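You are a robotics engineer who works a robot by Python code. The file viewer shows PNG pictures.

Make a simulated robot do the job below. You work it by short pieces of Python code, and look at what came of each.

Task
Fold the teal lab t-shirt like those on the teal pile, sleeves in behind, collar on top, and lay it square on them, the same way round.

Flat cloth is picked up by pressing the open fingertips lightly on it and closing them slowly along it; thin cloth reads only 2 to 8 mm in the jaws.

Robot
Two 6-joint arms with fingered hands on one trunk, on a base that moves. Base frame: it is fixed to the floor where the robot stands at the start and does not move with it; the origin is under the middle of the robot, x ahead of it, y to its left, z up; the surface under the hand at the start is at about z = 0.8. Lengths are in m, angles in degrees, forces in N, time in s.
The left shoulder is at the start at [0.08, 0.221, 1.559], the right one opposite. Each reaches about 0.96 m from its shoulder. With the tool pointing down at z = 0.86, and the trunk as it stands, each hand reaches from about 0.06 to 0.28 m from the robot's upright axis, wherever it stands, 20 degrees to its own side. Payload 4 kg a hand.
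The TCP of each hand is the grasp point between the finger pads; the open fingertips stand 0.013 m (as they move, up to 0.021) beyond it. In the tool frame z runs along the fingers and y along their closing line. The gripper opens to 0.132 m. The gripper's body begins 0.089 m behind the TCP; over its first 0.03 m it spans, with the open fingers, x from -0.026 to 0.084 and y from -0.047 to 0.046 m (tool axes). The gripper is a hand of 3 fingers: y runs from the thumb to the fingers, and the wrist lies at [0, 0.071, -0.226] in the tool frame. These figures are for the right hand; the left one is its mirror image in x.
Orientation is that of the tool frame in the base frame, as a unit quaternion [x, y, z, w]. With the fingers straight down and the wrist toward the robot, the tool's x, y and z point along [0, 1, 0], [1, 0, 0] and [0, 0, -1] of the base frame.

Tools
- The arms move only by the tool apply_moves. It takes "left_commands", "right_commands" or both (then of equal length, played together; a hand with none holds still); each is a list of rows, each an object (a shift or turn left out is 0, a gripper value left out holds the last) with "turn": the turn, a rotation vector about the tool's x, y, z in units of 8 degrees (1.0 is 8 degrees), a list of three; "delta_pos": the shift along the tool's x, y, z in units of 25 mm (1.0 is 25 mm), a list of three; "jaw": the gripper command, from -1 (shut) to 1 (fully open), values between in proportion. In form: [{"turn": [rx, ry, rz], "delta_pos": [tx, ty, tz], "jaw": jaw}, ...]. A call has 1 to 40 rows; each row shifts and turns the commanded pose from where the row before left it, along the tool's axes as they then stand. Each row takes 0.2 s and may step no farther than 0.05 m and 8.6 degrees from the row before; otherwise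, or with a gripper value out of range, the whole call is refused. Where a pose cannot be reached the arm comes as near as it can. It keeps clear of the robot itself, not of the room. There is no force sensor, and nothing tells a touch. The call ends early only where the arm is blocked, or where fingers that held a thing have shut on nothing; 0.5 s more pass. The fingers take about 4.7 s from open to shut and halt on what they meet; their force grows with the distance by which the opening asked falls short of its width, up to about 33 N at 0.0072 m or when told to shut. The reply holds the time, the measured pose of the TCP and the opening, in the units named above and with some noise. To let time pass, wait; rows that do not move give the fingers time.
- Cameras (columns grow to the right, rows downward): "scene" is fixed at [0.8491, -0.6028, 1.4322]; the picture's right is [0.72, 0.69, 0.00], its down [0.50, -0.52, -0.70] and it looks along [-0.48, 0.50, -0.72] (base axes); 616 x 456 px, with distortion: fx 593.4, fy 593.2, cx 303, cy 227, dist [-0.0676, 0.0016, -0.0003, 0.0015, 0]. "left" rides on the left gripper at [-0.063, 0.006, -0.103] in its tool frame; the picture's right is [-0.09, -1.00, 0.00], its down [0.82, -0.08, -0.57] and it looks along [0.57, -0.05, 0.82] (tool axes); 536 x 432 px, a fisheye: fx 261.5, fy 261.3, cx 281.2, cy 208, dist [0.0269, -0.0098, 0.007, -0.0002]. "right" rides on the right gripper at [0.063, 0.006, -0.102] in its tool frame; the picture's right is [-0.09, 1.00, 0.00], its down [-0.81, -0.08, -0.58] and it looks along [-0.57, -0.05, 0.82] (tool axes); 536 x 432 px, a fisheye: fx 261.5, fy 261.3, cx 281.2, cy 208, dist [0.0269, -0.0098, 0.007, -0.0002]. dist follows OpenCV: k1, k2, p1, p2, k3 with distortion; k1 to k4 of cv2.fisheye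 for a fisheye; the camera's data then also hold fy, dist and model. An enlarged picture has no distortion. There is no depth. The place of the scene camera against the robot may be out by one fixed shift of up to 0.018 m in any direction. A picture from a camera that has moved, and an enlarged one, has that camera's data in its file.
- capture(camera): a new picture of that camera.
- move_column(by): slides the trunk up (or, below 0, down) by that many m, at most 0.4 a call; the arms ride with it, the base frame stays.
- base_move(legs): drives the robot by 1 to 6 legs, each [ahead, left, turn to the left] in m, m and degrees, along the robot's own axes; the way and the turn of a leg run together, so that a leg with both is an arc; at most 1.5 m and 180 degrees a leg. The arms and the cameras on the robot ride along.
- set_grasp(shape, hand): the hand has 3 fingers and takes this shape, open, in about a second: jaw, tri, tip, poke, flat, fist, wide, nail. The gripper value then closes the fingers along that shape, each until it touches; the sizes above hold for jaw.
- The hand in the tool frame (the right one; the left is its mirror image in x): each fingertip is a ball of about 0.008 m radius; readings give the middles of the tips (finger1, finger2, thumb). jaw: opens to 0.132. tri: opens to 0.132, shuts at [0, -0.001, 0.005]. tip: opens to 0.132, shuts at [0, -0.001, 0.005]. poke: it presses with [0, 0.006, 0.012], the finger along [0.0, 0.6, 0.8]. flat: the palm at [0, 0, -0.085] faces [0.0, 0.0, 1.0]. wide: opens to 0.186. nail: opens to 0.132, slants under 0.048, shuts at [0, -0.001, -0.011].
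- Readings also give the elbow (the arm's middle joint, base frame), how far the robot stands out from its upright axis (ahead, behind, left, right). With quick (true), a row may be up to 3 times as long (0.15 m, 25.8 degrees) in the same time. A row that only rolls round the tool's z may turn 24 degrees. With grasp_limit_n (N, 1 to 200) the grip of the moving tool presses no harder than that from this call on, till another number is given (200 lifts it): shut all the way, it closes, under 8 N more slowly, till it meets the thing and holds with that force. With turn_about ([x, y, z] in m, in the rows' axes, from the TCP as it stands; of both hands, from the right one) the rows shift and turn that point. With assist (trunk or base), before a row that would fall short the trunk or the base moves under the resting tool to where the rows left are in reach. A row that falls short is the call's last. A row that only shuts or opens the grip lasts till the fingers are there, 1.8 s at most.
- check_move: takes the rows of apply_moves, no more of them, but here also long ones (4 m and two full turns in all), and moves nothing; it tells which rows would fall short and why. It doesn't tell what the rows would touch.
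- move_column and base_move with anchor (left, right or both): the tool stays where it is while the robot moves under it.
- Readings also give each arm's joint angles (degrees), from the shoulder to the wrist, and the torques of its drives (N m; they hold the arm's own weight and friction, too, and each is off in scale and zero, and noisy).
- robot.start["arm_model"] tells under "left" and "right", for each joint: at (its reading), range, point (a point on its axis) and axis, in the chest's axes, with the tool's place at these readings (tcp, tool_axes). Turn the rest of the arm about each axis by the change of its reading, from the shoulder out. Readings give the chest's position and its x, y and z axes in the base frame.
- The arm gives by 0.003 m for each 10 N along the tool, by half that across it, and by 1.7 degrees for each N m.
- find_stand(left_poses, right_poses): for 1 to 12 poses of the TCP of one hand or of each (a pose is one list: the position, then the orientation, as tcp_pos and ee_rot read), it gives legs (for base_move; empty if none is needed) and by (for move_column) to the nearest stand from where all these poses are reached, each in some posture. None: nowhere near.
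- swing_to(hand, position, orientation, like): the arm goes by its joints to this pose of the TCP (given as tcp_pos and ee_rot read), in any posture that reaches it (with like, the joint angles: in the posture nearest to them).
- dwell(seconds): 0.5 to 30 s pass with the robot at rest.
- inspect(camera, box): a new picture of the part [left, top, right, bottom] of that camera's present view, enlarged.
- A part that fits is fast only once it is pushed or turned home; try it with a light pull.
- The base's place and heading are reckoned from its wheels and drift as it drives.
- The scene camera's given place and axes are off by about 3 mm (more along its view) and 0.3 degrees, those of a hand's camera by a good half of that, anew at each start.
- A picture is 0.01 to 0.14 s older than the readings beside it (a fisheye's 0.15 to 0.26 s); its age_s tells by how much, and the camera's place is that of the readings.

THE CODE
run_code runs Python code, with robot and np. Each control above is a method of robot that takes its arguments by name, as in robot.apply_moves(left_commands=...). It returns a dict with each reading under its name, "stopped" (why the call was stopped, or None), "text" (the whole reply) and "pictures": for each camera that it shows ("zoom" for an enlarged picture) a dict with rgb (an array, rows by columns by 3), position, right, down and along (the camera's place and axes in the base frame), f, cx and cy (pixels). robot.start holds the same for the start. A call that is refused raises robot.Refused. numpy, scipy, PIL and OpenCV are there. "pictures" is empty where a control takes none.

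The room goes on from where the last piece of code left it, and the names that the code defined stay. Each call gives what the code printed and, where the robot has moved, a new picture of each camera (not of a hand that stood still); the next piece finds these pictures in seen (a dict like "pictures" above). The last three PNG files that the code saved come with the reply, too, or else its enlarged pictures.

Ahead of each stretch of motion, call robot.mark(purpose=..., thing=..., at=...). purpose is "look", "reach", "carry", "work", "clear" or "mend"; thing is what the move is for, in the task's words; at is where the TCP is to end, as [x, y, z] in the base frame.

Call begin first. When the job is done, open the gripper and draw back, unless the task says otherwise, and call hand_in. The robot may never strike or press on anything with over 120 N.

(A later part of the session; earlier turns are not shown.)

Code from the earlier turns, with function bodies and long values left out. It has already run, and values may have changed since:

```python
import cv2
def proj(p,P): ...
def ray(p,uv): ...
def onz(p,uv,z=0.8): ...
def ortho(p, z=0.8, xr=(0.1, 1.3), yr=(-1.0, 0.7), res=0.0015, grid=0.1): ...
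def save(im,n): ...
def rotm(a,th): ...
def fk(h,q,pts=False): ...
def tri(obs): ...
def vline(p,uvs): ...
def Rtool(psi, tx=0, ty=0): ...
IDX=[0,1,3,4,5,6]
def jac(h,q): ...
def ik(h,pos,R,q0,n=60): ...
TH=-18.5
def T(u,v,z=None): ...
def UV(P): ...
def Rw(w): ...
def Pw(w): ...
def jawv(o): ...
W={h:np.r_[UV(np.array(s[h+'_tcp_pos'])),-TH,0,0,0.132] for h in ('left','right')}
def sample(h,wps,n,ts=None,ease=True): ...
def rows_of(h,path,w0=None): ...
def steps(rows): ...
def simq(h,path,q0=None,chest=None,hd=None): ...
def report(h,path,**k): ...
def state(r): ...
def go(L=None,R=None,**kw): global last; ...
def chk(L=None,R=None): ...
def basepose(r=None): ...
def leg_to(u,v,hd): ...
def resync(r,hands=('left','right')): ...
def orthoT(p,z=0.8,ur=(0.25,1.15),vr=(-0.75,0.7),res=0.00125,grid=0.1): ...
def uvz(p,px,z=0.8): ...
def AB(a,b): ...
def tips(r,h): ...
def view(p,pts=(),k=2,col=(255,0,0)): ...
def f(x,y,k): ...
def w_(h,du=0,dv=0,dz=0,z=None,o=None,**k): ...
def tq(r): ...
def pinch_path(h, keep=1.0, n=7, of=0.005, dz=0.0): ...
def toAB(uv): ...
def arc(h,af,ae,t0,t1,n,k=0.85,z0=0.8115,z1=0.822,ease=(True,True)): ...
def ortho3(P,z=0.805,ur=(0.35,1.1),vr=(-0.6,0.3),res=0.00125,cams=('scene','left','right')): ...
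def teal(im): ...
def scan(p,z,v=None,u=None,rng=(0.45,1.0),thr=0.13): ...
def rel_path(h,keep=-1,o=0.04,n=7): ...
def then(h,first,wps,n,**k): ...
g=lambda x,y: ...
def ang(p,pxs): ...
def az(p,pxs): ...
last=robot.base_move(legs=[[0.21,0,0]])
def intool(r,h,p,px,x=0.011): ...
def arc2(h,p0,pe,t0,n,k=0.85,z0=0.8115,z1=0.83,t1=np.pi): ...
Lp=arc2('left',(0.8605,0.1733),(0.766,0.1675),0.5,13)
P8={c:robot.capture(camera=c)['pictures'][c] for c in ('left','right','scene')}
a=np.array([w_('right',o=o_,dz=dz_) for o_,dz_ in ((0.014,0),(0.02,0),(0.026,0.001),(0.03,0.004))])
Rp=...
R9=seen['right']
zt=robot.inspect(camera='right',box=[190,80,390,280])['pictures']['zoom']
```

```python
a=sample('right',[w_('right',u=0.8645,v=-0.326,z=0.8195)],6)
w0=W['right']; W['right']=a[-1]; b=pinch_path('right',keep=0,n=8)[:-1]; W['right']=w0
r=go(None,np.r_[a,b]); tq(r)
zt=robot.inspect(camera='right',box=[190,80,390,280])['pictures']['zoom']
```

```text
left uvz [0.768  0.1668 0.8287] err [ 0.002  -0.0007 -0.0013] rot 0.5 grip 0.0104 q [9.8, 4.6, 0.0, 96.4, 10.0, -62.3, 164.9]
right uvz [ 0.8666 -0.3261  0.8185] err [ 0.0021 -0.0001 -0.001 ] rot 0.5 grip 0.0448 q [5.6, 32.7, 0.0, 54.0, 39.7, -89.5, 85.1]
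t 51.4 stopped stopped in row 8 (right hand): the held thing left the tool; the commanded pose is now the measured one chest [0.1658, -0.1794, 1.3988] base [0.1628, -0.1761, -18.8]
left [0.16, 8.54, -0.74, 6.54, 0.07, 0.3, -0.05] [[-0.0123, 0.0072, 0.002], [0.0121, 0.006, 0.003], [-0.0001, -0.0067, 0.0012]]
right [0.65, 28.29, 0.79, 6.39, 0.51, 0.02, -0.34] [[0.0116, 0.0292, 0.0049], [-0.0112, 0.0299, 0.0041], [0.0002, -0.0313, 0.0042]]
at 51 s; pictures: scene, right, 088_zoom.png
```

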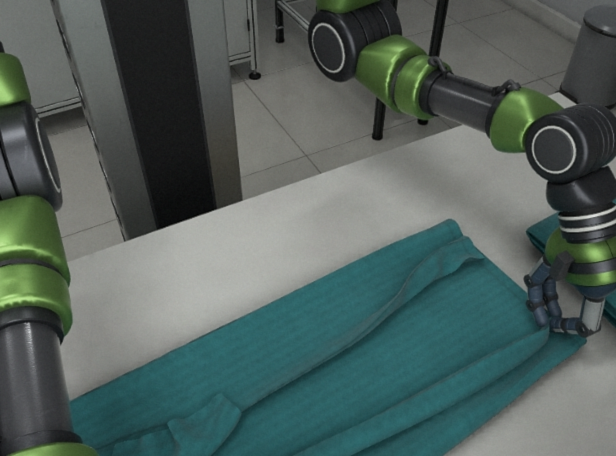

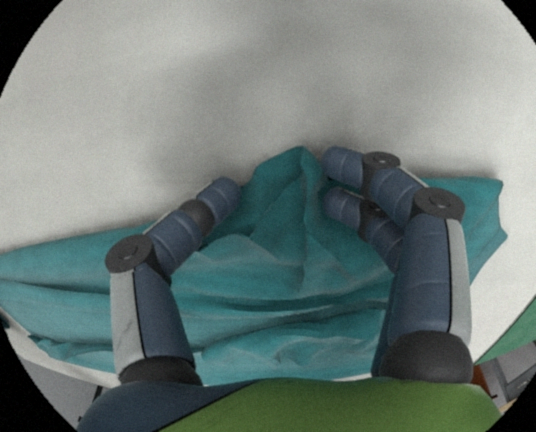

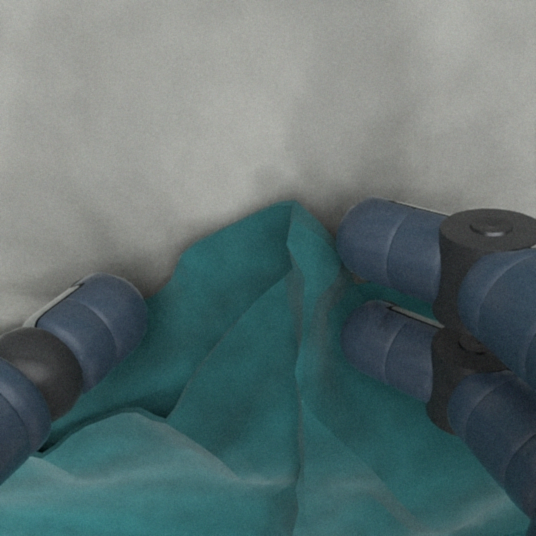

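```python
resync(last,('right',)); W['right'][6]=0.045
_go=go
def go(L=None,R=None,**kw):
    r=_go(L,R,**kw)
    if r['stopped']:
        hs=[h for h,p in (('left',L),('right',R)) if p is not None]; resync(r,hs); print('RESYNC',W)
    return r
b=pinch_path('right',keep=0,n=6)[:-2]
r=go(None,b); tq(r)
zt=robot.inspect(camera='right',box=[190,80,390,280])['pictures']['zoom']
```

```text
left uvz [0.7679 0.1668 0.8287] err [ 0.0019 -0.0007 -0.0013] rot 0.5 grip 0.0104 q [9.8, 4.6, 0.0, 96.4, 10.0, -62.3, 164.9]
right uvz [ 0.8666 -0.3262  0.8185] err [ 0.     -0.0001  0.    ] rot 0.0 grip 0.0329 q [5.6, 32.7, 0.0, 54.0, 39.7, -89.5, 85.1]
t 52.5 stopped stopped in row 2 (right hand): the held thing left the tool; the commanded pose is now the measured one chest [0.1658, -0.1794, 1.3988] base [0.1628, -0.1761, -18.8]
RESYNC {'left': array([7.660e-01, 1.675e-01, 8.300e-01, 1.760e+02, 0.000e+00, 0.000e+00,
       0.000e+00]), 'right': array([ 8.66581992e-01, -3.26185577e-01,  8.18500000e-01, -9.23453091e+01,
        4.82790209e-02, -3.40190235e-01,  0.00000000e+00])}
left [-0.16, 8.51, -0.68, 6.09, 0.12, 0.31, -0.06] [[-0.0123, 0.0072, 0.002], [0.0121, 0.006, 0.003], [-0.0001, -0.0067, 0.0012]]
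right [0.41, 28.33, 0.79, 6.7, 0.57, 0.01, -0.33] [[0.012, 0.0245, 0.0046], [-0.0119, 0.0242, 0.0045], [-0.0001, -0.0257, 0.0044]]
at 53 s; pictures: scene, right, 091_zoom.png
```

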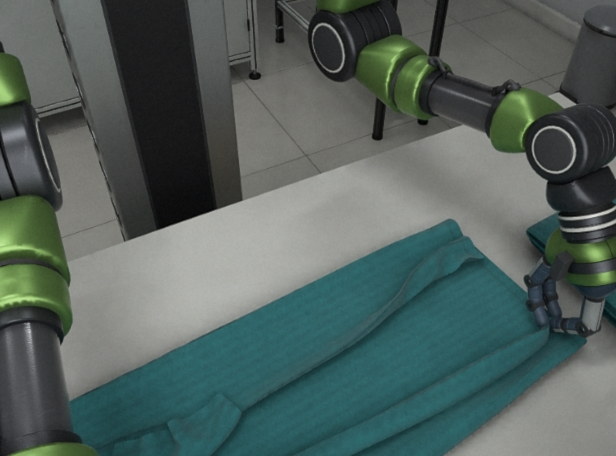

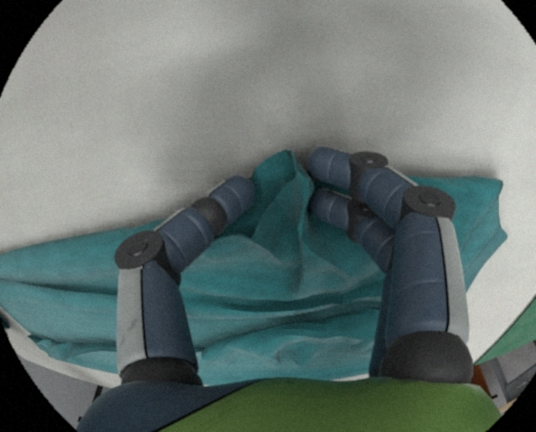

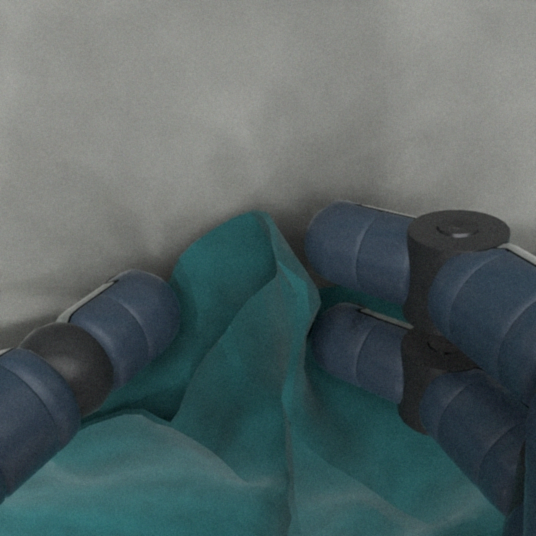

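```python
r=go(None,np.array([w_('right',o=0.0)])); tq(r)
zt=robot.inspect(camera='right',box=[190,80,390,280])['pictures']['zoom']
```

```text
left uvz [0.7679 0.1667 0.8287] err [ 0.0019 -0.0008 -0.0013] rot 0.5 grip 0.0104 q [9.8, 4.6, 0.0, 96.4, 10.1, -62.3, 164.9]
right uvz [ 0.8665 -0.3262  0.8185] err [-0.0001 -0.      0.    ] rot 0.1 grip 0.0 q [5.6, 32.7, 0.0, 53.9, 39.7, -89.6, 85.1]
t 54.9 stopped None chest [0.1658, -0.1795, 1.3988] base [0.1628, -0.1761, -18.8]
left [-0.72, 8.65, -1.27, 5.71, 0.07, 0.38, 0.03] [[-0.0123, 0.0072, 0.002], [0.0121, 0.006, 0.003], [-0.0001, -0.0067, 0.0012]]
right [0.7, 28.37, 0.97, 6.18, 0.61, 0.06, -0.35] [[0.0123, 0.0036, 0.005], [-0.0125, 0.0077, 0.0068], [-0.0003, -0.0045, 0.0042]]
at 55 s; pictures: scene, right, 094_zoom.png
```

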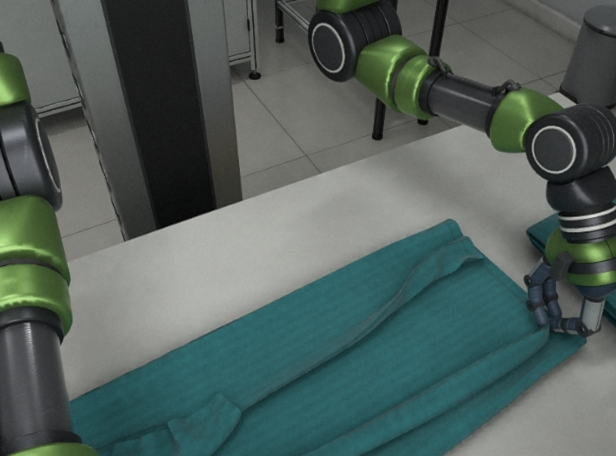

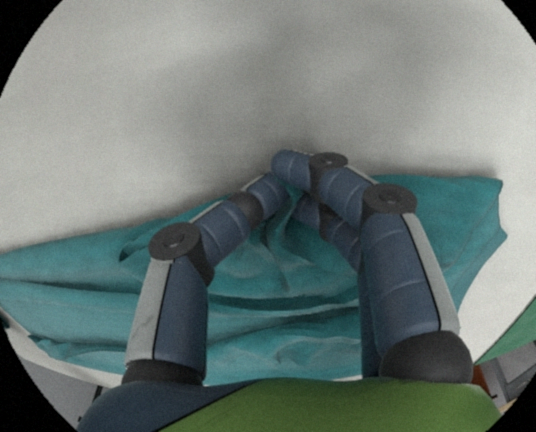

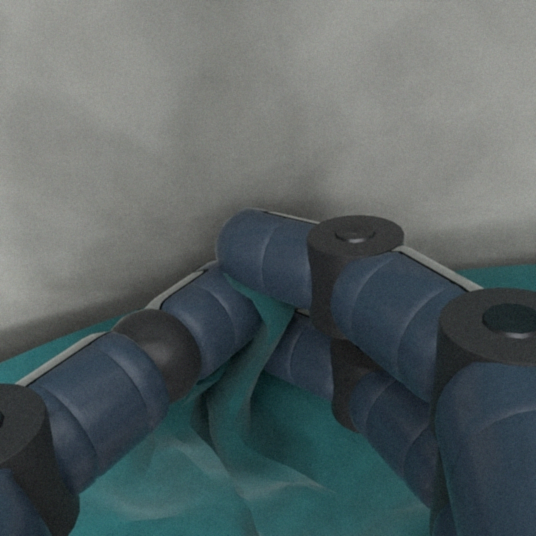

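```python
robot.mark(purpose='work',thing='teal lab t-shirt: lay the far sleeve flat across the back',at=T(0.655,-0.345,0.835).tolist())
full=arc2('right',(0.8666,-0.326),(0.66,-0.345),0,16,k=0.8,z0=0.8185,z1=0.84)
full[:,4]=np.interp(np.arange(16),[1,15],[0,35]); full[:,5]=0
chk(None,full)
r=go(None,full[:7]); tq(r)
```

```text
R (np.float64(0.0262), np.float64(2.5))
right bad rows [] min [   6.  -20.   54.   40. -100.   58.] max [ 18.  33. 118.  50. -79.  91.] maxstep 8.2
every row is in reach
right fingertips at the last pose, as now bent (base frame): [[0.527, -0.544, 0.843], [0.508, -0.542, 0.828], [0.52, -0.534, 0.837]]
left uvz [0.768  0.1668 0.8286] err [ 0.002  -0.0007 -0.0014] rot 0.5 grip 0.0104 q [9.8, 4.7, 0.0, 96.2, 10.0, -62.2, 164.9]
right uvz [ 0.7895 -0.333   0.9081] err [0.0005 0.0001 0.0002] rot 0.4 grip 0.0 q [8.2, 12.6, 0.0, 98.5, 42.4, -100.5, 91.4]
t 56.8 stopped None chest [0.1651, -0.1792, 1.3988] base [0.1628, -0.1761, -18.8]
left [-0.39, 8.49, -1.05, 6.09, 0.07, 0.25, -0.09] [[-0.0123, 0.0072, 0.002], [0.0121, 0.006, 0.003], [-0.0001, -0.0067, 0.0012]]
right [1.15, 19.82, 0.54, 6.57, 0.54, 0.26, -0.34] [[0.0123, 0.0036, 0.005], [-0.0125, 0.0077, 0.0068], [-0.0003, -0.0045, 0.0042]]
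at 57 s; pictures: scene, right
```

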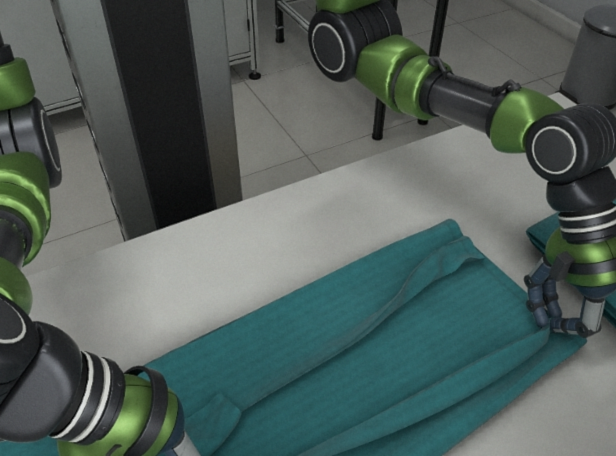

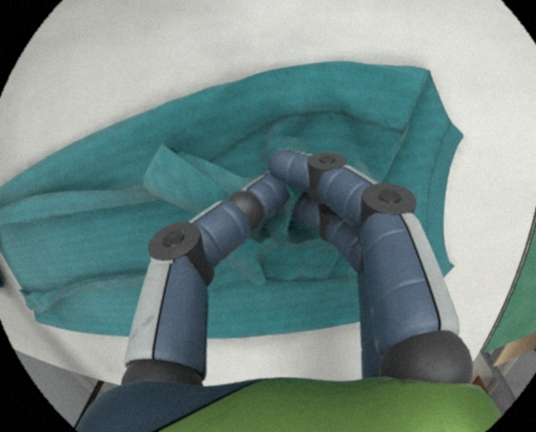

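```python
r=go(None,full[7:])
P10={c:robot.capture(camera=c)['pictures'][c] for c in ('left','right','scene')}
save(np.hstack([orthoT(P10['left'],0.806,(0.5,1.0),(-0.2,0.3),0.001,0.05),orthoT(P10['right'],0.806,(0.5,1.0),(-0.6,-0.1),0.001,0.05)]),'c.png')
```

```text
left uvz [0.7678 0.1669 0.8287] err [ 0.0018 -0.0006 -0.0013] rot 0.5 grip 0.0104 q [9.8, 4.8, 0.0, 96.1, 10.0, -62.2, 164.9]
right uvz [ 0.6599 -0.3454  0.8402] err [-0.0001 -0.0004  0.0002] rot 0.3 grip 0.0 q [18.1, -20.2, 0.0, 114.9, 50.2, -79.5, 57.9]
t 59.7 stopped None chest [0.1641, -0.1787, 1.3988] base [0.1628, -0.1761, -18.8]
at 60 s; pictures: scene, right, c.png
```

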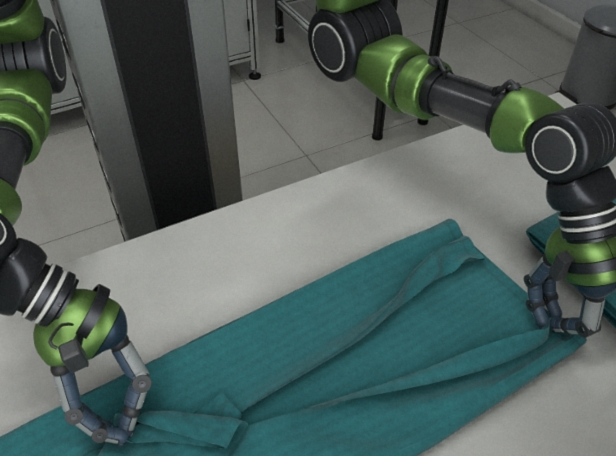

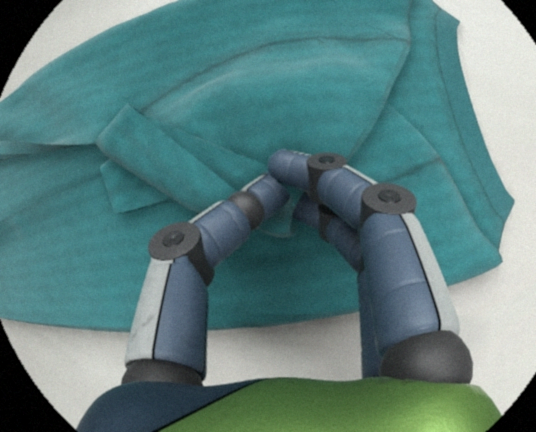

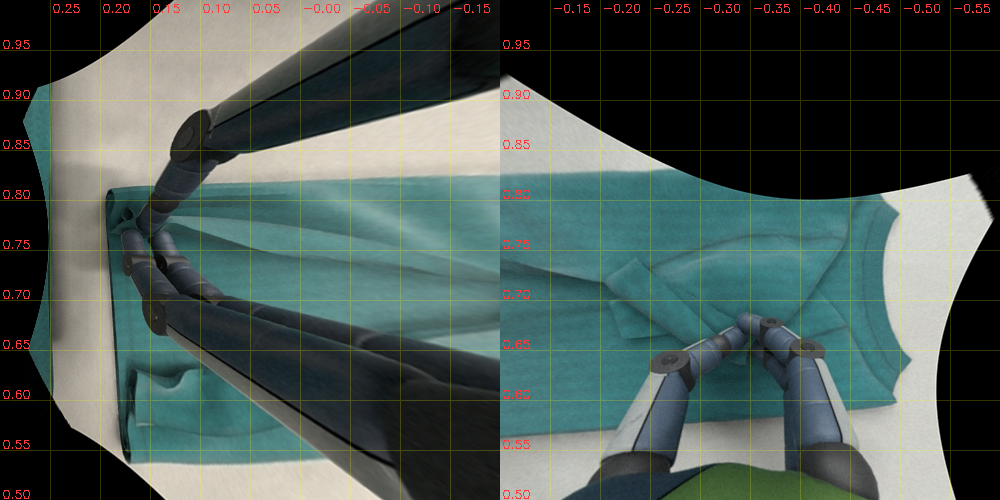

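```python
zt=robot.inspect(camera='right',box=[60,0,500,160])['pictures']['zoom']
save(orthoT(zt,0.806,(0.5,0.95),(-0.6,0.1),0.0007,0.05),'c.png')
for v in (0.15,0.1,0,-0.1,-0.2,-0.3,-0.4,-0.45): print(v,scan(zt,0.806,v=v,rng=(0.78,0.92)),scan(P10['scene'],0.805,v=v,rng=(0.5,0.9)),scan(P10['right'],0.806,v=v,rng=(0.5,0.62)))
```

```text
0.15 [] ['+0.5470', '-0.8055'] []
0.1 [] ['+0.5455', '-0.8090'] []
0 ['-0.8170'] ['+0.5505', '-0.8155'] ['+0.5565']
-0.1 ['-0.8235'] ['+0.5580'] ['+0.5635']
-0.2 ['-0.8275'] ['+0.5655'] ['-0.5195', '+0.5705']
-0.3 ['-0.8300'] ['+0.6055'] ['-0.5325', '+0.5785']
-0.4 ['-0.8330'] ['-0.5205', '+0.5890', '-0.5975', '+0.6025'] ['-0.5255', '+0.5610', '-0.5620', '+0.5645', '-0.5670', '+0.5715', '-0.5725']
-0.45 ['-0.8360'] ['+0.5870'] ['-0.5060', '+0.5905']
at 60 s; pictures: c.png
```

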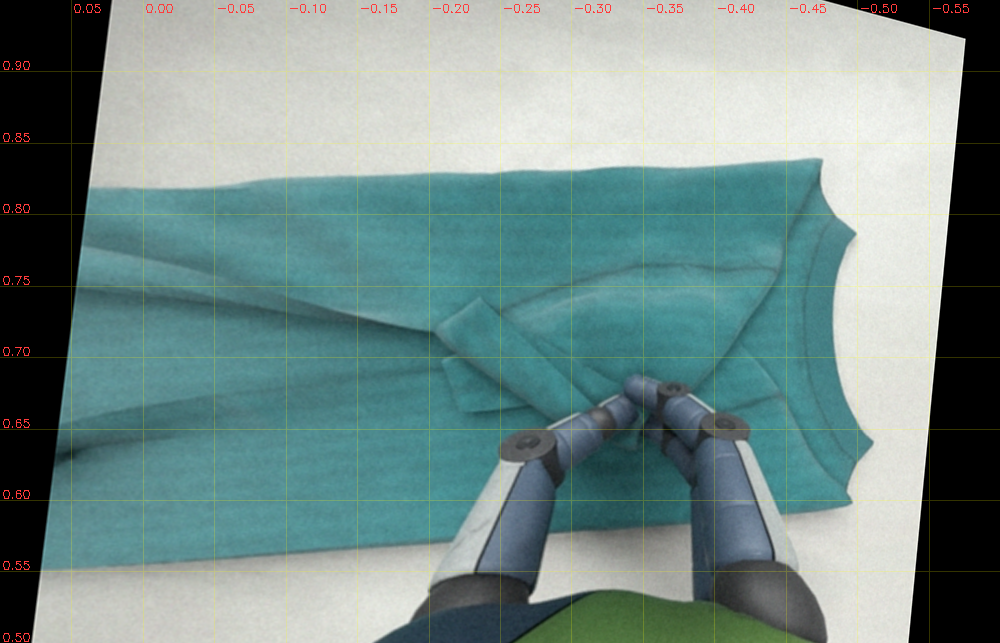

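```python
a=rel_path('left',keep=1,o=0.035,n=6)
e=a[-1].copy()
Lp=then('left',a,[e+[-0.035,-0.002,0.0,0,0,0,0],e+[-0.05,-0.003,0.03,-10,0,0,0],np.array([0.745,0.10,0.93,125,0,0,0.04])],13)
ar=np.array([w_('right',du=d,dz=z_,o=o_) for d,z_,o_ in ((0.004,0.003,0),(0.012,0.006,0),(0.02,0.004,0),(0.024,-0.001,0),(0.024,-0.003,0.016),(0.024,-0.003,0.022),(0.023,-0.002,0.028),(0.02,0.003,0.033))])
Rp=then('right',ar,[w_('right',du=0.0,dz=0.035,o=0.04),w_('right',u=0.60,v=-0.20,z=0.915,psi=-105,lu=12,lv=0,o=0.04)],11)
chk(Lp,Rp)
robot.mark(purpose='clear',thing='teal lab t-shirt: far flap',at=Pw(Lp[-1]).tolist())
if robot.check_move(left_commands=rows_of('left',Lp),right_commands=rows_of('right',Rp))['text'].startswith('every'):
    r=go(Lp,Rp)
    P11={c:robot.capture(camera=c)['pictures'][c] for c in ('left','right','scene')}
    if not r['stopped']:
        robot.mark(purpose='reach',thing='teal lab t-shirt: hem corners',at=T(0.785,0.175,0.82).tolist())
        last=robot.base_move(legs=[leg_to(0.20,0.02,0)]); resync(last); state(last)
```

```text
L (np.float64(0.0216), np.float64(6.8))
left bad rows [] min [  7.  -3.  96.  10. -95. 128.] max [ 14.   9. 113.  35. -62. 165.] maxstep 7.4
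R (np.float64(0.032), np.float64(5.65))
right bad rows [] min [-16. -23. 111.  31. -84.  59.] max [ 18. -16. 132.  50. -78. 121.] maxstep 12.3
every row is in reach
left fingertips at the last pose, as now bent (base frame): [[0.75, -0.133, 0.927], [0.728, -0.141, 0.927], [0.743, -0.15, 0.928]]
right fingertips at the last pose, as now bent (base frame): [[0.514, -0.39, 0.914], [0.493, -0.381, 0.906], [0.508, -0.377, 0.912]]
left uvz [0.7476 0.0997 0.9291] err [ 0.0026 -0.0003 -0.0009] rot 0.3 grip 0.0385 q [7.6, 9.2, 0.0, 107.7, 35.0, -94.8, 127.7]
right uvz [ 0.5994 -0.2003  0.9159] err [-0.0006 -0.0003  0.0009] rot 0.2 grip 0.0396 q [-16.2, -17.2, 0.0, 131.1, 30.7, -81.4, 121.1]
t 64.2 stopped None chest [0.1641, -0.1786, 1.3988] base [0.1628, -0.1761, -18.8]
left uvz [0.7374 0.234  0.9293] err [0. 0. 0.] rot 0.0 grip 0.0385 q [7.6, 9.2, 0.0, 107.7, 35.0, -94.9, 127.7]
right uvz [ 0.5903 -0.0663  0.9158] err [0. 0. 0.] rot 0.0 grip 0.0396 q [-16.1, -17.1, 0.0, 131.1, 30.9, -81.5, 121.0]
t 66.4 stopped None chest [0.197, -0.0502, 1.3988] base [0.1922, -0.0498, -18.7]
at 66 s; pictures: scene, right, left
```

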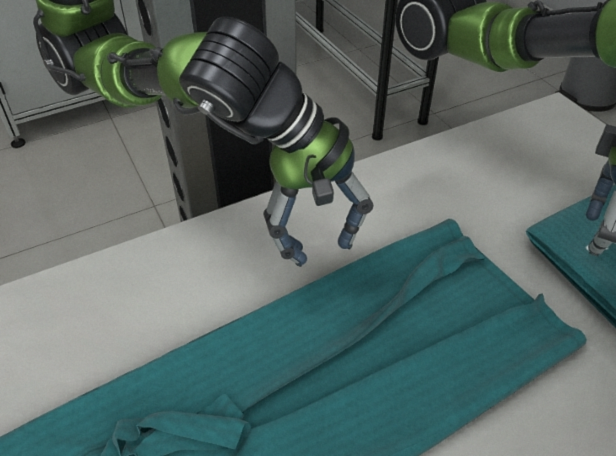

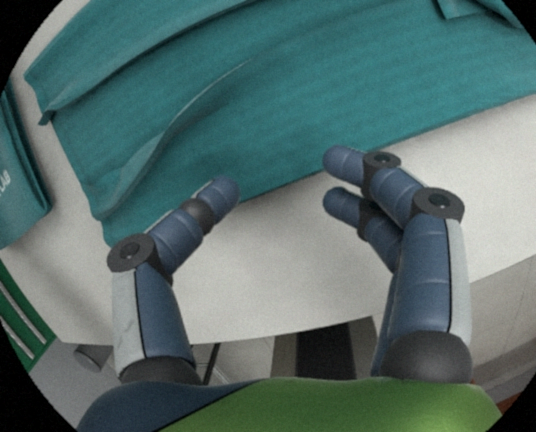

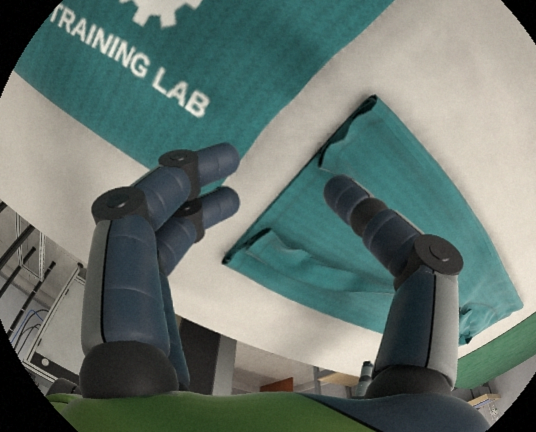

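```python
P12=dict(seen)
save(np.hstack([orthoT(P12['left'],0.806,(0.48,0.92),(-0.1,0.3),0.0008,0.05),orthoT(P12['scene'],0.806,(0.48,0.92),(-0.5,0.3),0.0008,0.05)]),'c.png')
save(np.hstack([view(P11['left'],k=1.4),view(P11['right'],k=1.4)]),'a.png')
print(uvz(P12['left'],[(375,96),(223,262)],0.804),uvz(P12['scene'],[(586,340),(455,219)],0.806))
print(UV(tri([(P12['left'],(375,96)),(P12['right'],(25,77)),(P12['scene'],(585,338))])[0]))
for v in (0.17,0.1,0,-0.1,-0.2,-0.3,-0.4): print(v,scan(P12['scene'],0.805,v=v,rng=(0.5,0.9)),scan(P12['left'],0.806,v=v,rng=(0.5,0.9)))
for u in (0.56,0.6,0.68,0.76,0.79): print('hem',u,scan(P12['scene'],0.805,u=u,rng=(0.1,0.24)),scan(P12['left'],0.803,u=u,rng=(0.16,0.24)))
```

```text
[[0.8095 0.1869]
 [0.5489 0.1719]] [[0.8003 0.2035]
 [0.55   0.1898]]
[0.80279852 0.19385319 0.81689061]
0.17 ['+0.5460', '-0.8045'] ['+0.5500', '-0.8110']
0.1 ['+0.5455', '-0.8090'] ['+0.5480', '-0.6965', '+0.7410', '-0.8140']
0 ['+0.5505', '-0.8155'] ['+0.5515', '-0.6815', '+0.7565', '-0.8180']
-0.1 ['+0.5580'] ['+0.5600', '-0.6315', '+0.6625', '-0.7045', '+0.7700', '-0.8225']
-0.2 ['+0.5655'] ['+0.5865', '-0.6480', '+0.7270', '-0.8215']
-0.3 ['+0.5740'] ['+0.5140', '-0.5905', '+0.6935', '-0.8240']
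-0.4 ['+0.5815'] ['+0.6605', '-0.7575', '+0.7700', '-0.8260']
hem 0.56 ['-0.1865'] ['-0.1750']
hem 0.6 ['-0.1825'] ['-0.1785']
hem 0.68 ['-0.1865'] ['-0.1835']
hem 0.76 ['-0.1980'] ['-0.1880', '+0.2380']
hem 0.79 ['-0.2080'] ['-0.1895', '+0.2390']
at 66 s; pictures: c.png, a.png
```

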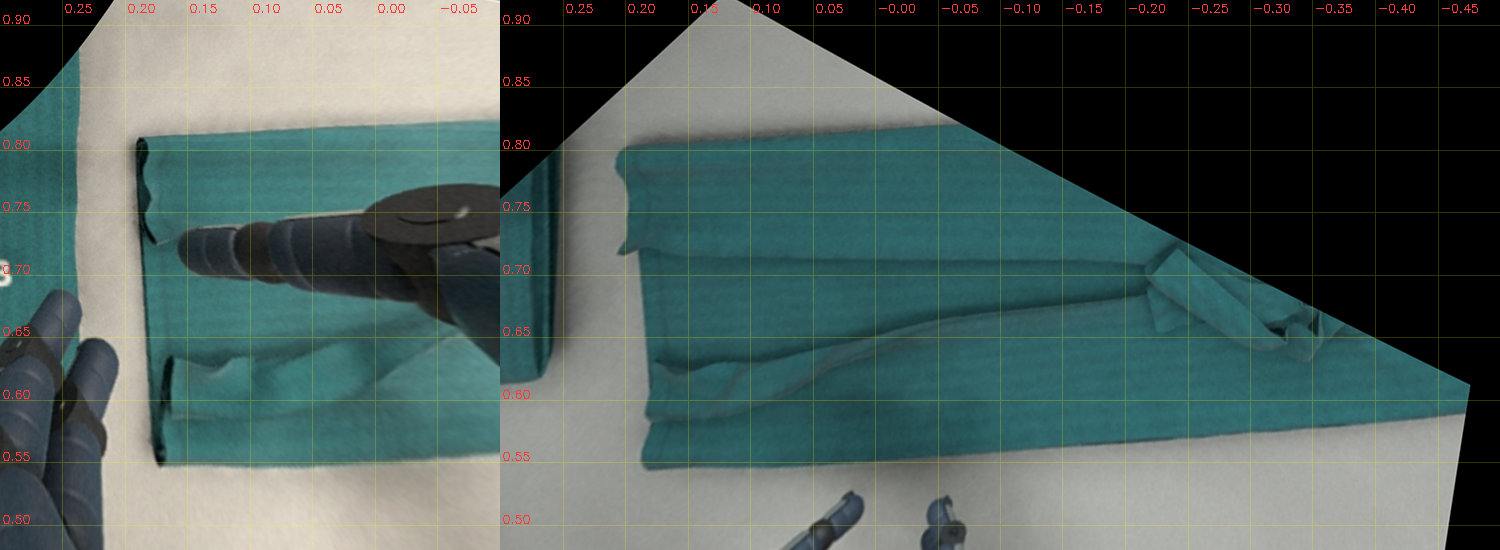

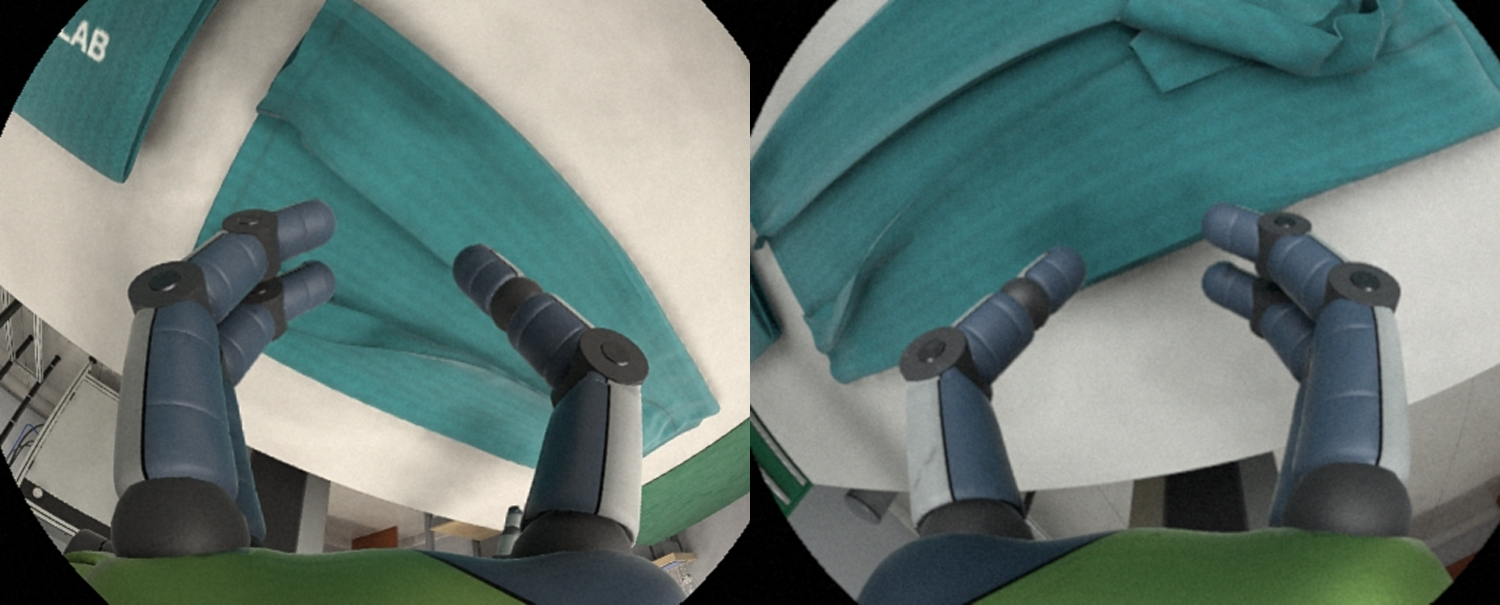

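```python
def chest_at(u,v,z,hd=0): return dict(chest=T(u+0.004,v+0.001,z),hd=TH+hd)
def tryw(h,w,u,v,z,hd=0,q0=None):
    q0=last[h+'_joint angles'] if q0 is None else q0
    Q,OK=simq(h,[np.array(w,float)],q0=q0,**chest_at(u,v,z,hd)); return bool(OK[0]),Q[0][IDX].round(0).tolist()
for cz in (1.40,1.47):
    print('--',cz)
    print('start',tryw('left',[0.785,0.159,0.814,100,0,0,0],0.198,0.014,cz),tryw('right',[0.570,0.145,0.814,-95,0,0,0],0.198,0.014,cz))
    for bv in (0.014,-0.12,-0.256):
        for wl,wr in (([0.80,-0.125,1.04,110,15,0,0],[0.586,-0.135,1.04,-110,30,0,0]),([0.80,-0.125,1.04,120,25,0,0],[0.586,-0.135,1.04,-120,40,0,0])):
            print('apex',bv,tryw('left',wl,0.2,bv,cz),tryw('right',wr,0.2,bv,cz))
    print('end',tryw('left',[0.817,-0.405,0.845,110,10,0,0],0.21,-0.256,cz),tryw('right',[0.602,-0.433,0.845,-100,10,0,0],0.21,-0.256,cz))
```

```text
-- 1.4
start (True, [-1.0, 18.0, 76.0, 39.0, -86.0, 101.0]) (True, [-44.0, 3.0, 95.0, 27.0, -68.0, 136.0])
apex 0.014 (True, [-34.0, 30.0, 93.0, 16.0, -79.0, 142.0]) (False, [-1.0, -25.0, 147.0, 37.0, -83.0, 111.0])
apex 0.014 (True, [-37.0, 24.0, 99.0, 4.0, -67.0, 150.0]) (False, [-4.0, -36.0, 147.0, 37.0, -58.0, 107.0])
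apex -0.12 (True, [-20.0, 22.0, 106.0, 25.0, -88.0, 134.0]) (True, [-38.0, -16.0, 146.0, 7.0, -75.0, 139.0])
apex -0.12 (True, [-23.0, 15.0, 113.0, 16.0, -74.0, 138.0]) (True, [-47.0, -23.0, 145.0, -11.0, -55.0, 153.0])
apex -0.256 (True, [-3.0, 19.0, 112.0, 36.0, -96.0, 123.0]) (True, [-58.0, 0.0, 131.0, -9.0, -76.0, 154.0])
apex -0.256 (True, [-4.0, 11.0, 119.0, 31.0, -82.0, 126.0]) (True, [-64.0, -5.0, 130.0, -28.0, -63.0, 168.0])
end (True, [-33.0, 29.0, 63.0, 23.0, -53.0, 133.0]) (True, [6.0, -18.0, 120.0, 41.0, -89.0, 94.0])
-- 1.47
start (True, [-1.0, 20.0, 61.0, 41.0, -76.0, 93.0]) (True, [-44.0, 3.0, 83.0, 30.0, -58.0, 130.0])
apex 0.014 (True, [-34.0, 26.0, 87.0, 17.0, -69.0, 139.0]) (True, [-1.0, -31.0, 143.0, 39.0, -71.0, 101.0])
apex 0.014 (True, [-37.0, 20.0, 93.0, 5.0, -57.0, 149.0]) (True, [-4.0, -39.0, 141.0, 44.0, -48.0, 96.0])
apex -0.12 (True, [-20.0, 17.0, 101.0, 26.0, -78.0, 129.0]) (True, [-38.0, -22.0, 138.0, 8.0, -60.0, 137.0])
apex -0.12 (True, [-23.0, 10.0, 106.0, 18.0, -64.0, 135.0]) (True, [-47.0, -28.0, 136.0, -13.0, -41.0, 157.0])
apex -0.256 (True, [-3.0, 13.0, 106.0, 35.0, -87.0, 117.0]) (True, [-58.0, -5.0, 124.0, -10.0, -63.0, 157.0])
apex -0.256 (True, [-4.0, 6.0, 112.0, 32.0, -72.0, 119.0]) (False, [-64.0, -9.0, 121.0, -32.0, -52.0, 172.0])
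end (True, [-33.0, 32.0, 46.0, 29.0, -41.0, 124.0]) (True, [6.0, -18.0, 108.0, 42.0, -80.0, 87.0])
at 66 s; pictures: none, as the robot has not moved
```

```python
n=13
Lp=sample('left',[w_('left',u=0.775,v=0.175,z=0.895,psi=105,o=0.035,lu=0,lv=0),w_('left',u=0.785,v=0.159,z=0.84,psi=97,o=0.035,lu=0,lv=0)],n)
Rp=sample('right',[w_('right',u=0.576,v=0.09,z=0.885,psi=-95,o=0.035,lu=3,lv=0),w_('right',u=0.571,v=0.144,z=0.84,psi=-92,o=0.035,lu=0,lv=0)],n)
chk(Lp,Rp)
print(tryw('right',[0.581,-0.065,1.01,-110,22,0,0],0.198,0.014,1.40),tryw('left',[0.796,-0.05,1.01,110,12,0,0],0.198,0.014,1.40))
print(tryw('right',[0.602,-0.433,0.845,-105,8,0,0],0.208,-0.156,1.40),tryw('left',[0.817,-0.405,0.845,120,8,-8,0],0.208,-0.156,1.40))
if robot.check_move(left_commands=rows_of('left',Lp),right_commands=rows_of('right',Rp))['text'].startswith('every'):
    r=go(Lp,Rp)
    ims=[]
    for h in ('left','right'):
        p=robot.capture(camera=h)['pictures'][h]; tp=tips(last,h); dn=tp.copy(); dn[:,2]=0.807; ims.append(view(p,dn,k=1.5))
    save(np.hstack(ims),'a.png')
```

```text
L (np.float64(0.0179), np.float64(3.02))
left bad rows [] min [ -1.  10.  79.  35. -95. 101.] max [  7.  18. 106.  40. -91. 127.] maxstep 3.7
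R (np.float64(0.0229), np.float64(1.92))
right bad rows [] min [-44. -16.  99.  27. -82. 121.] max [-17.   3. 130.  31. -74. 136.] maxstep 4.2
every row is in reach
left fingertips at the last pose, as now bent (base frame): [[0.813, -0.073, 0.834], [0.789, -0.068, 0.835], [0.789, -0.127, 0.836]]
right fingertips at the last pose, as now bent (base frame): [[0.589, -0.075, 0.835], [0.567, -0.067, 0.835], [0.598, -0.018, 0.836]]
(True, [-20.0, -19.0, 146.0, 24.0, -81.0, 129.0]) (True, [-26.0, 24.0, 98.0, 22.0, -82.0, 137.0])
(True, [26.0, -13.0, 116.0, 44.0, -101.0, 86.0]) (True, [-39.0, 39.0, 44.0, 24.0, -36.0, 145.0])
left uvz [0.7849 0.1599 0.84  ] err [-0.0001  0.0009  0.    ] rot 0.3 grip 0.0352 q [-0.8, 17.7, 0.0, 80.9, 39.6, -91.5, 101.6]
right uvz [0.5711 0.1447 0.8403] err [0.0001 0.0007 0.0003] rot 0.3 grip 0.0352 q [-44.3, 3.0, 0.0, 100.1, 27.2, -73.7, 135.7]
t 69.4 stopped None chest [0.1981, -0.0493, 1.3988] base [0.1922, -0.0498, -18.7]
at 69 s; pictures: scene, right, left, a.png
```

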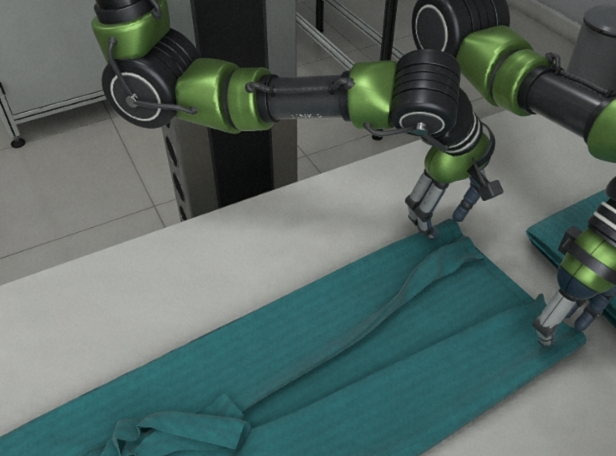

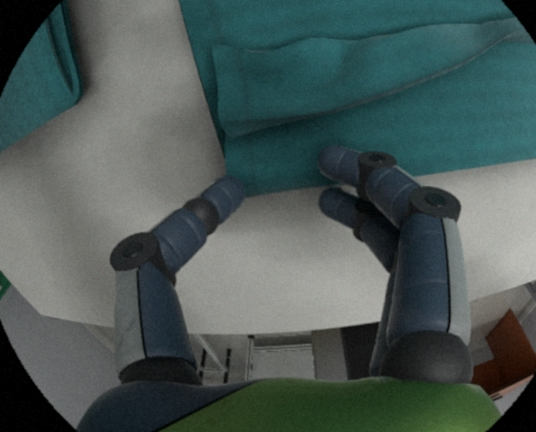

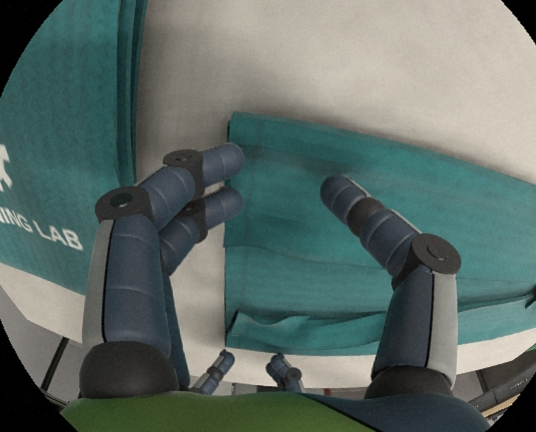

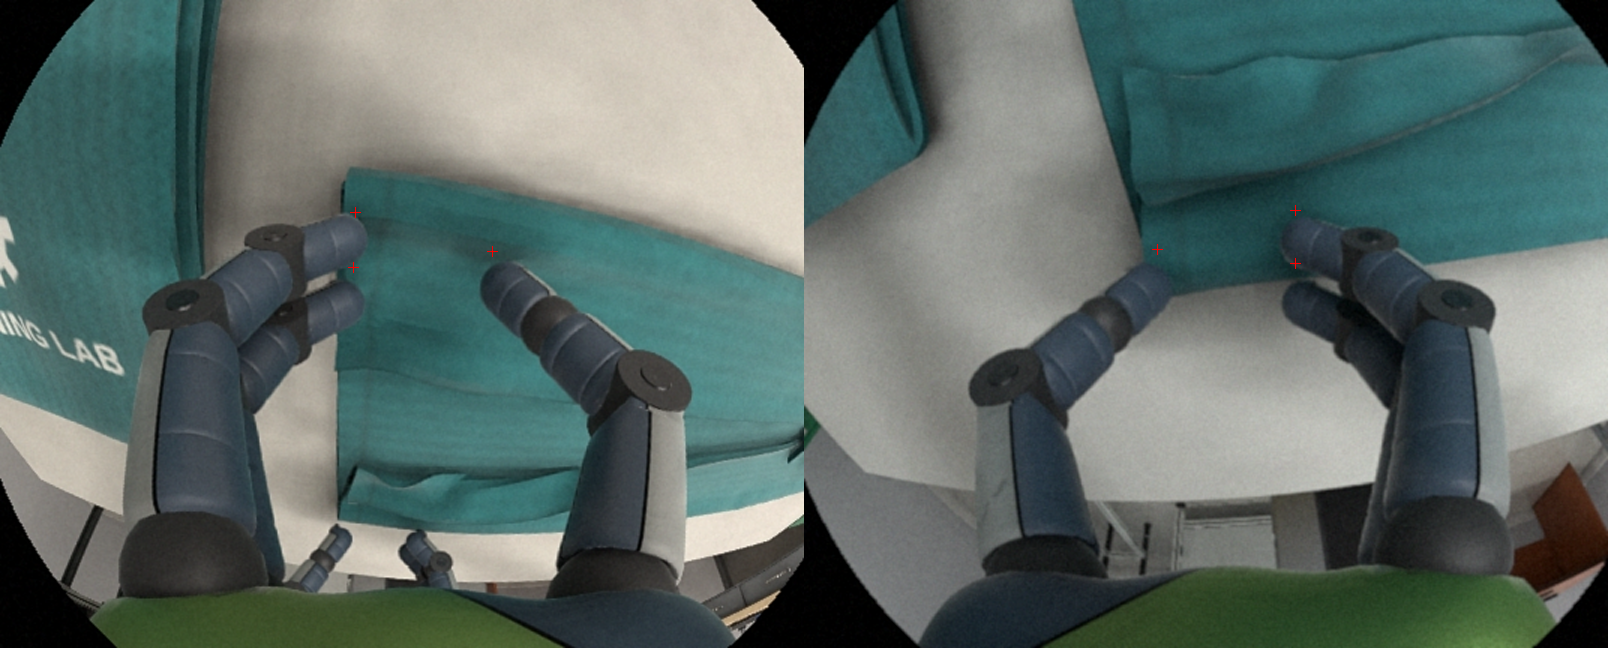

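```python
Lp=sample('left',[w_('left',dv=0.001,du=0.001,z=0.8130)],4)
Rp=sample('right',[w_('right',dv=0.001,z=0.8130)],4)
r=go(Lp,Rp)
if not r['stopped']:
    Lp=pinch_path('left',keep=1,n=6,of=-0.004)[:-1];Rp=pinch_path('right',keep=-1,n=6,of=-0.004)[:-1]
    r=go(Lp,Rp); tq(r)
a=robot.inspect(camera='left',box=[200,110,370,280])['pictures']['zoom']
b=robot.inspect(camera='right',box=[200,110,370,280])['pictures']['zoom']
save(np.hstack([a['rgb'],b['rgb']]),'a.png')
```

```text
left uvz [0.7867 0.1605 0.8181] err [0.0007 0.0005 0.0051] rot 0.4 grip 0.0355 q [-0.8, 18.1, 0.0, 76.4, 39.5, -88.3, 98.9]
right uvz [0.5714 0.1461 0.8173] err [0.0004 0.0011 0.0043] rot 0.4 grip 0.0352 q [-44.3, 2.8, 0.0, 96.2, 28.0, -69.7, 133.5]
t 70.8 stopped None chest [0.1955, -0.0492, 1.3992] base [0.1922, -0.0498, -18.7]
left uvz [0.7888 0.1413 0.8153] err [0.0005 0.0007 0.0023] rot 0.2 grip 0.0107 q [-3.0, 18.6, 0.0, 75.5, 39.4, -86.6, 100.3]
right uvz [0.5709 0.1267 0.8157] err [0.0006 0.0012 0.0027] rot 0.3 grip 0.0126 q [-42.3, 0.7, 0.0, 98.5, 28.8, -71.0, 131.9]
t 73.0 stopped None chest [0.197, -0.0491, 1.3989] base [0.1922, -0.0498, -18.7]
left [-1.68, 9.74, -0.61, 4.56, 0.36, 0.08, 0.0] [[-0.0122, 0.0077, 0.0015], [0.0125, 0.007, 0.0021], [0.0003, -0.0052, 0.0002]]
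right [1.69, 9.85, 0.86, 4.8, -0.23, -0.24, -0.31] [[0.0123, 0.0094, 0.0029], [-0.0128, 0.011, 0.0033], [0.0002, -0.0085, 0.0002]]
at 73 s; pictures: scene, right, left, a.png
```

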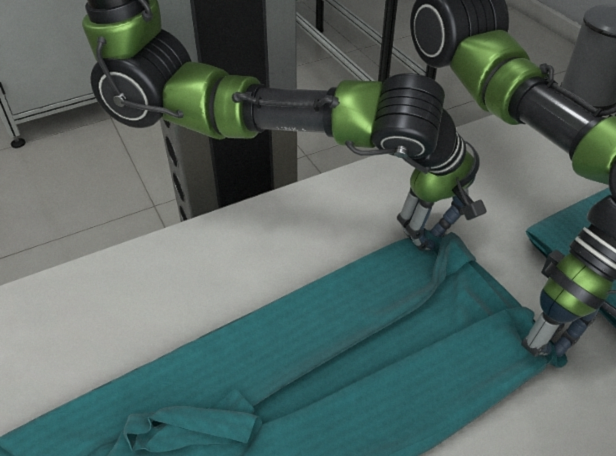

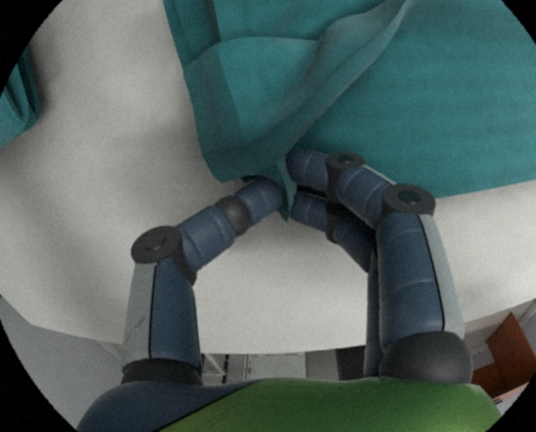

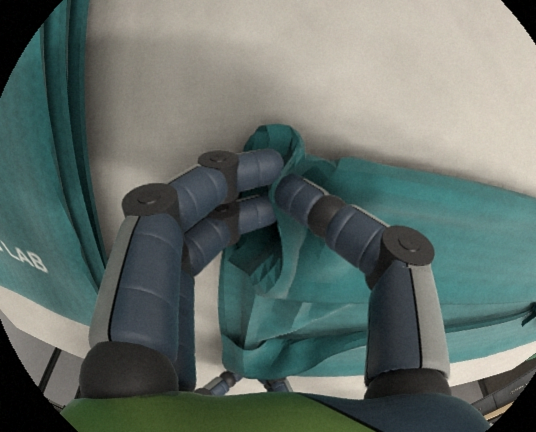

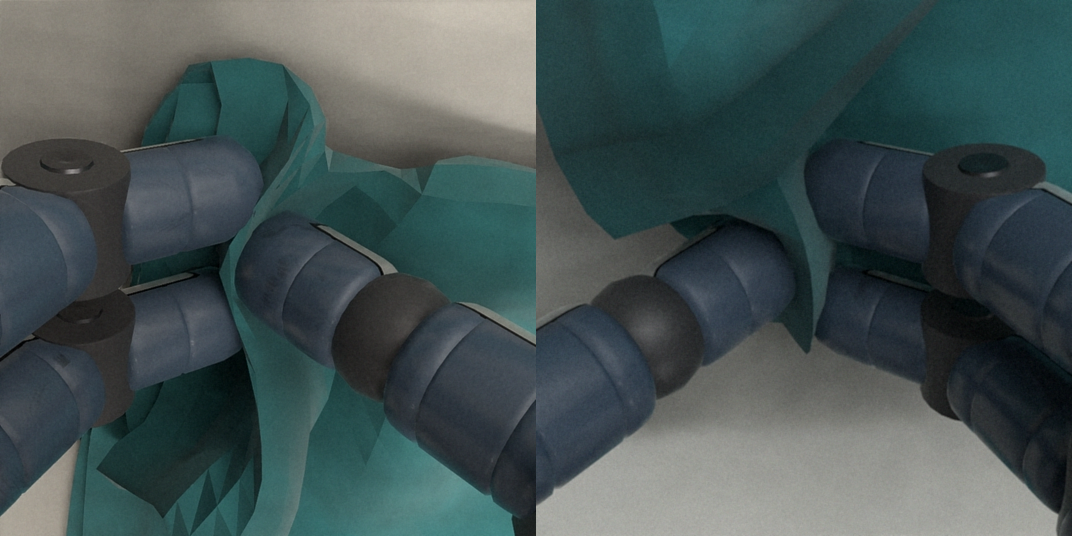

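```python
print(uvz(P12['scene'],[(245,448),(250,423)],0.815),uvz(seen['scene'],[(256,443),(262,417)],0.815))
H0={h:W[h].copy() for h in W}
n=14
def hw(h,x,z,**k):
    w=w_(h,u=H0[h][0]+0.058*x,v=H0[h][1]-x,z=z,**k); return w
Lp=sample('left',[hw('left',0.025,0.855,psi=98,lu=1),hw('left',0.11,0.95,psi=104,lu=6),hw('left',0.19,1.005,psi=110,lu=10)],n)
Rp=sample('right',[hw('right',0.025,0.855,psi=-93,lu=2),hw('right',0.11,0.95,psi=-99,lu=10),hw('right',0.19,1.005,psi=-104,lu=17)],n,ts=None)
# same timing for both hands
ts=[0.2,0.68,1.0]
Lp=sample('left',[hw('left',0.025,0.855,psi=98,lu=1),hw('left',0.11,0.95,psi=104,lu=6),hw('left',0.19,1.0,psi=110,lu=10)],n,ts=ts)
Rp=sample('right',[hw('right',0.025,0.855,psi=-93,lu=2),hw('right',0.11,0.95,psi=-99,lu=10),hw('right',0.19,1.0,psi=-104,lu=17)],n,ts=ts)
chk(Lp,Rp)
robot.mark(purpose='work',thing='teal lab t-shirt: fold in half, hem onto the shoulders',at=T(0.817,-0.405,0.845).tolist())
if robot.check_move(left_commands=rows_of('left',Lp),right_commands=rows_of('right',Rp))['text'].startswith('every'): r=go(Lp,Rp)
```

```text
[[ 0.73   -0.2323]
 [ 0.7063 -0.2156]] [[ 0.7303 -0.2195]
 [ 0.7059 -0.2008]]
L (np.float64(0.0254), np.float64(1.95))
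left bad rows [] min [-26.  19.  74.  23. -89. 100.] max [ -3.  25.  95.  39. -82. 137.] maxstep 3.4
R (np.float64(0.0254), np.float64(2.3))
right bad rows [] min [-41. -15.  98.  25. -90. 126.] max [-18.   1. 143.  29. -72. 134.] maxstep 4.3
every row is in reach
left fingertips at the last pose, as now bent (base frame): [[0.755, -0.292, 1.0], [0.731, -0.294, 0.996], [0.743, -0.305, 1.001]]
right fingertips at the last pose, as now bent (base frame): [[0.536, -0.261, 1.0], [0.517, -0.248, 0.993], [0.535, -0.239, 1.001]]
left uvz [ 0.7991 -0.0502  1.0004] err [-0.0003 -0.0009  0.0004] rot 0.1 grip 0.01 q [-25.9, 24.8, 0.0, 96.4, 23.3, -82.9, 137.5]
right uvz [ 0.5812 -0.0652  0.9997] err [-0.0001 -0.0008 -0.0003] rot 0.3 grip 0.0122 q [-18.4, -15.3, 0.0, 144.0, 28.1, -90.2, 126.3]
t 76.6 stopped None chest [0.1973, -0.0505, 1.3988] base [0.1922, -0.0498, -18.7]
at 77 s; pictures: scene, right, left
```

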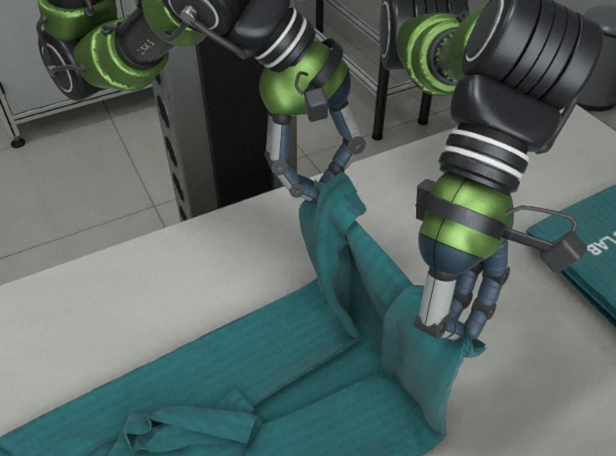

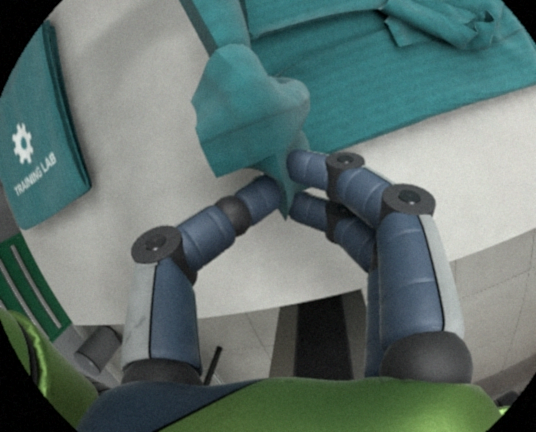

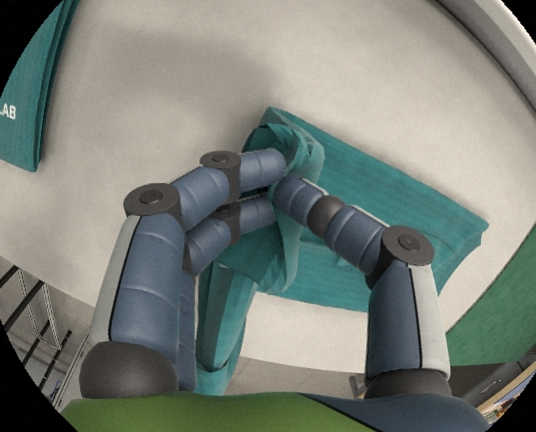

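```python
bu,bv=UV(np.r_[basepose()[0],0])[:2]
last=robot.base_move(legs=[leg_to(bu+0.010,bv-0.17,-0.2)]); print(last['stopped']); resync(last); state(last)
P13={c:robot.capture(camera=c)['pictures'][c] for c in ('left','right','scene')}
save(np.hstack([orthoT(P13['left'],0.806,(0.5,0.95),(-0.6,0.0),0.001,0.05),orthoT(P13['right'],0.806,(0.5,0.95),(-0.6,0.0),0.001,0.05)]),'c.png')
```

```text
None
left uvz [ 0.8096 -0.2206  1.0001] err [0. 0. 0.] rot 0.0 grip 0.01 q [-25.9, 24.8, 0.0, 96.4, 23.4, -82.8, 137.4]
right uvz [ 0.5919 -0.2354  0.9995] err [0. 0. 0.] rot 0.0 grip 0.0122 q [-18.4, -15.4, 0.0, 144.0, 28.2, -89.8, 126.2]
t 79.0 stopped None chest [0.1528, -0.2162, 1.3988] base [0.1507, -0.2132, -18.2]
at 79 s; pictures: scene, right, left, c.png
```

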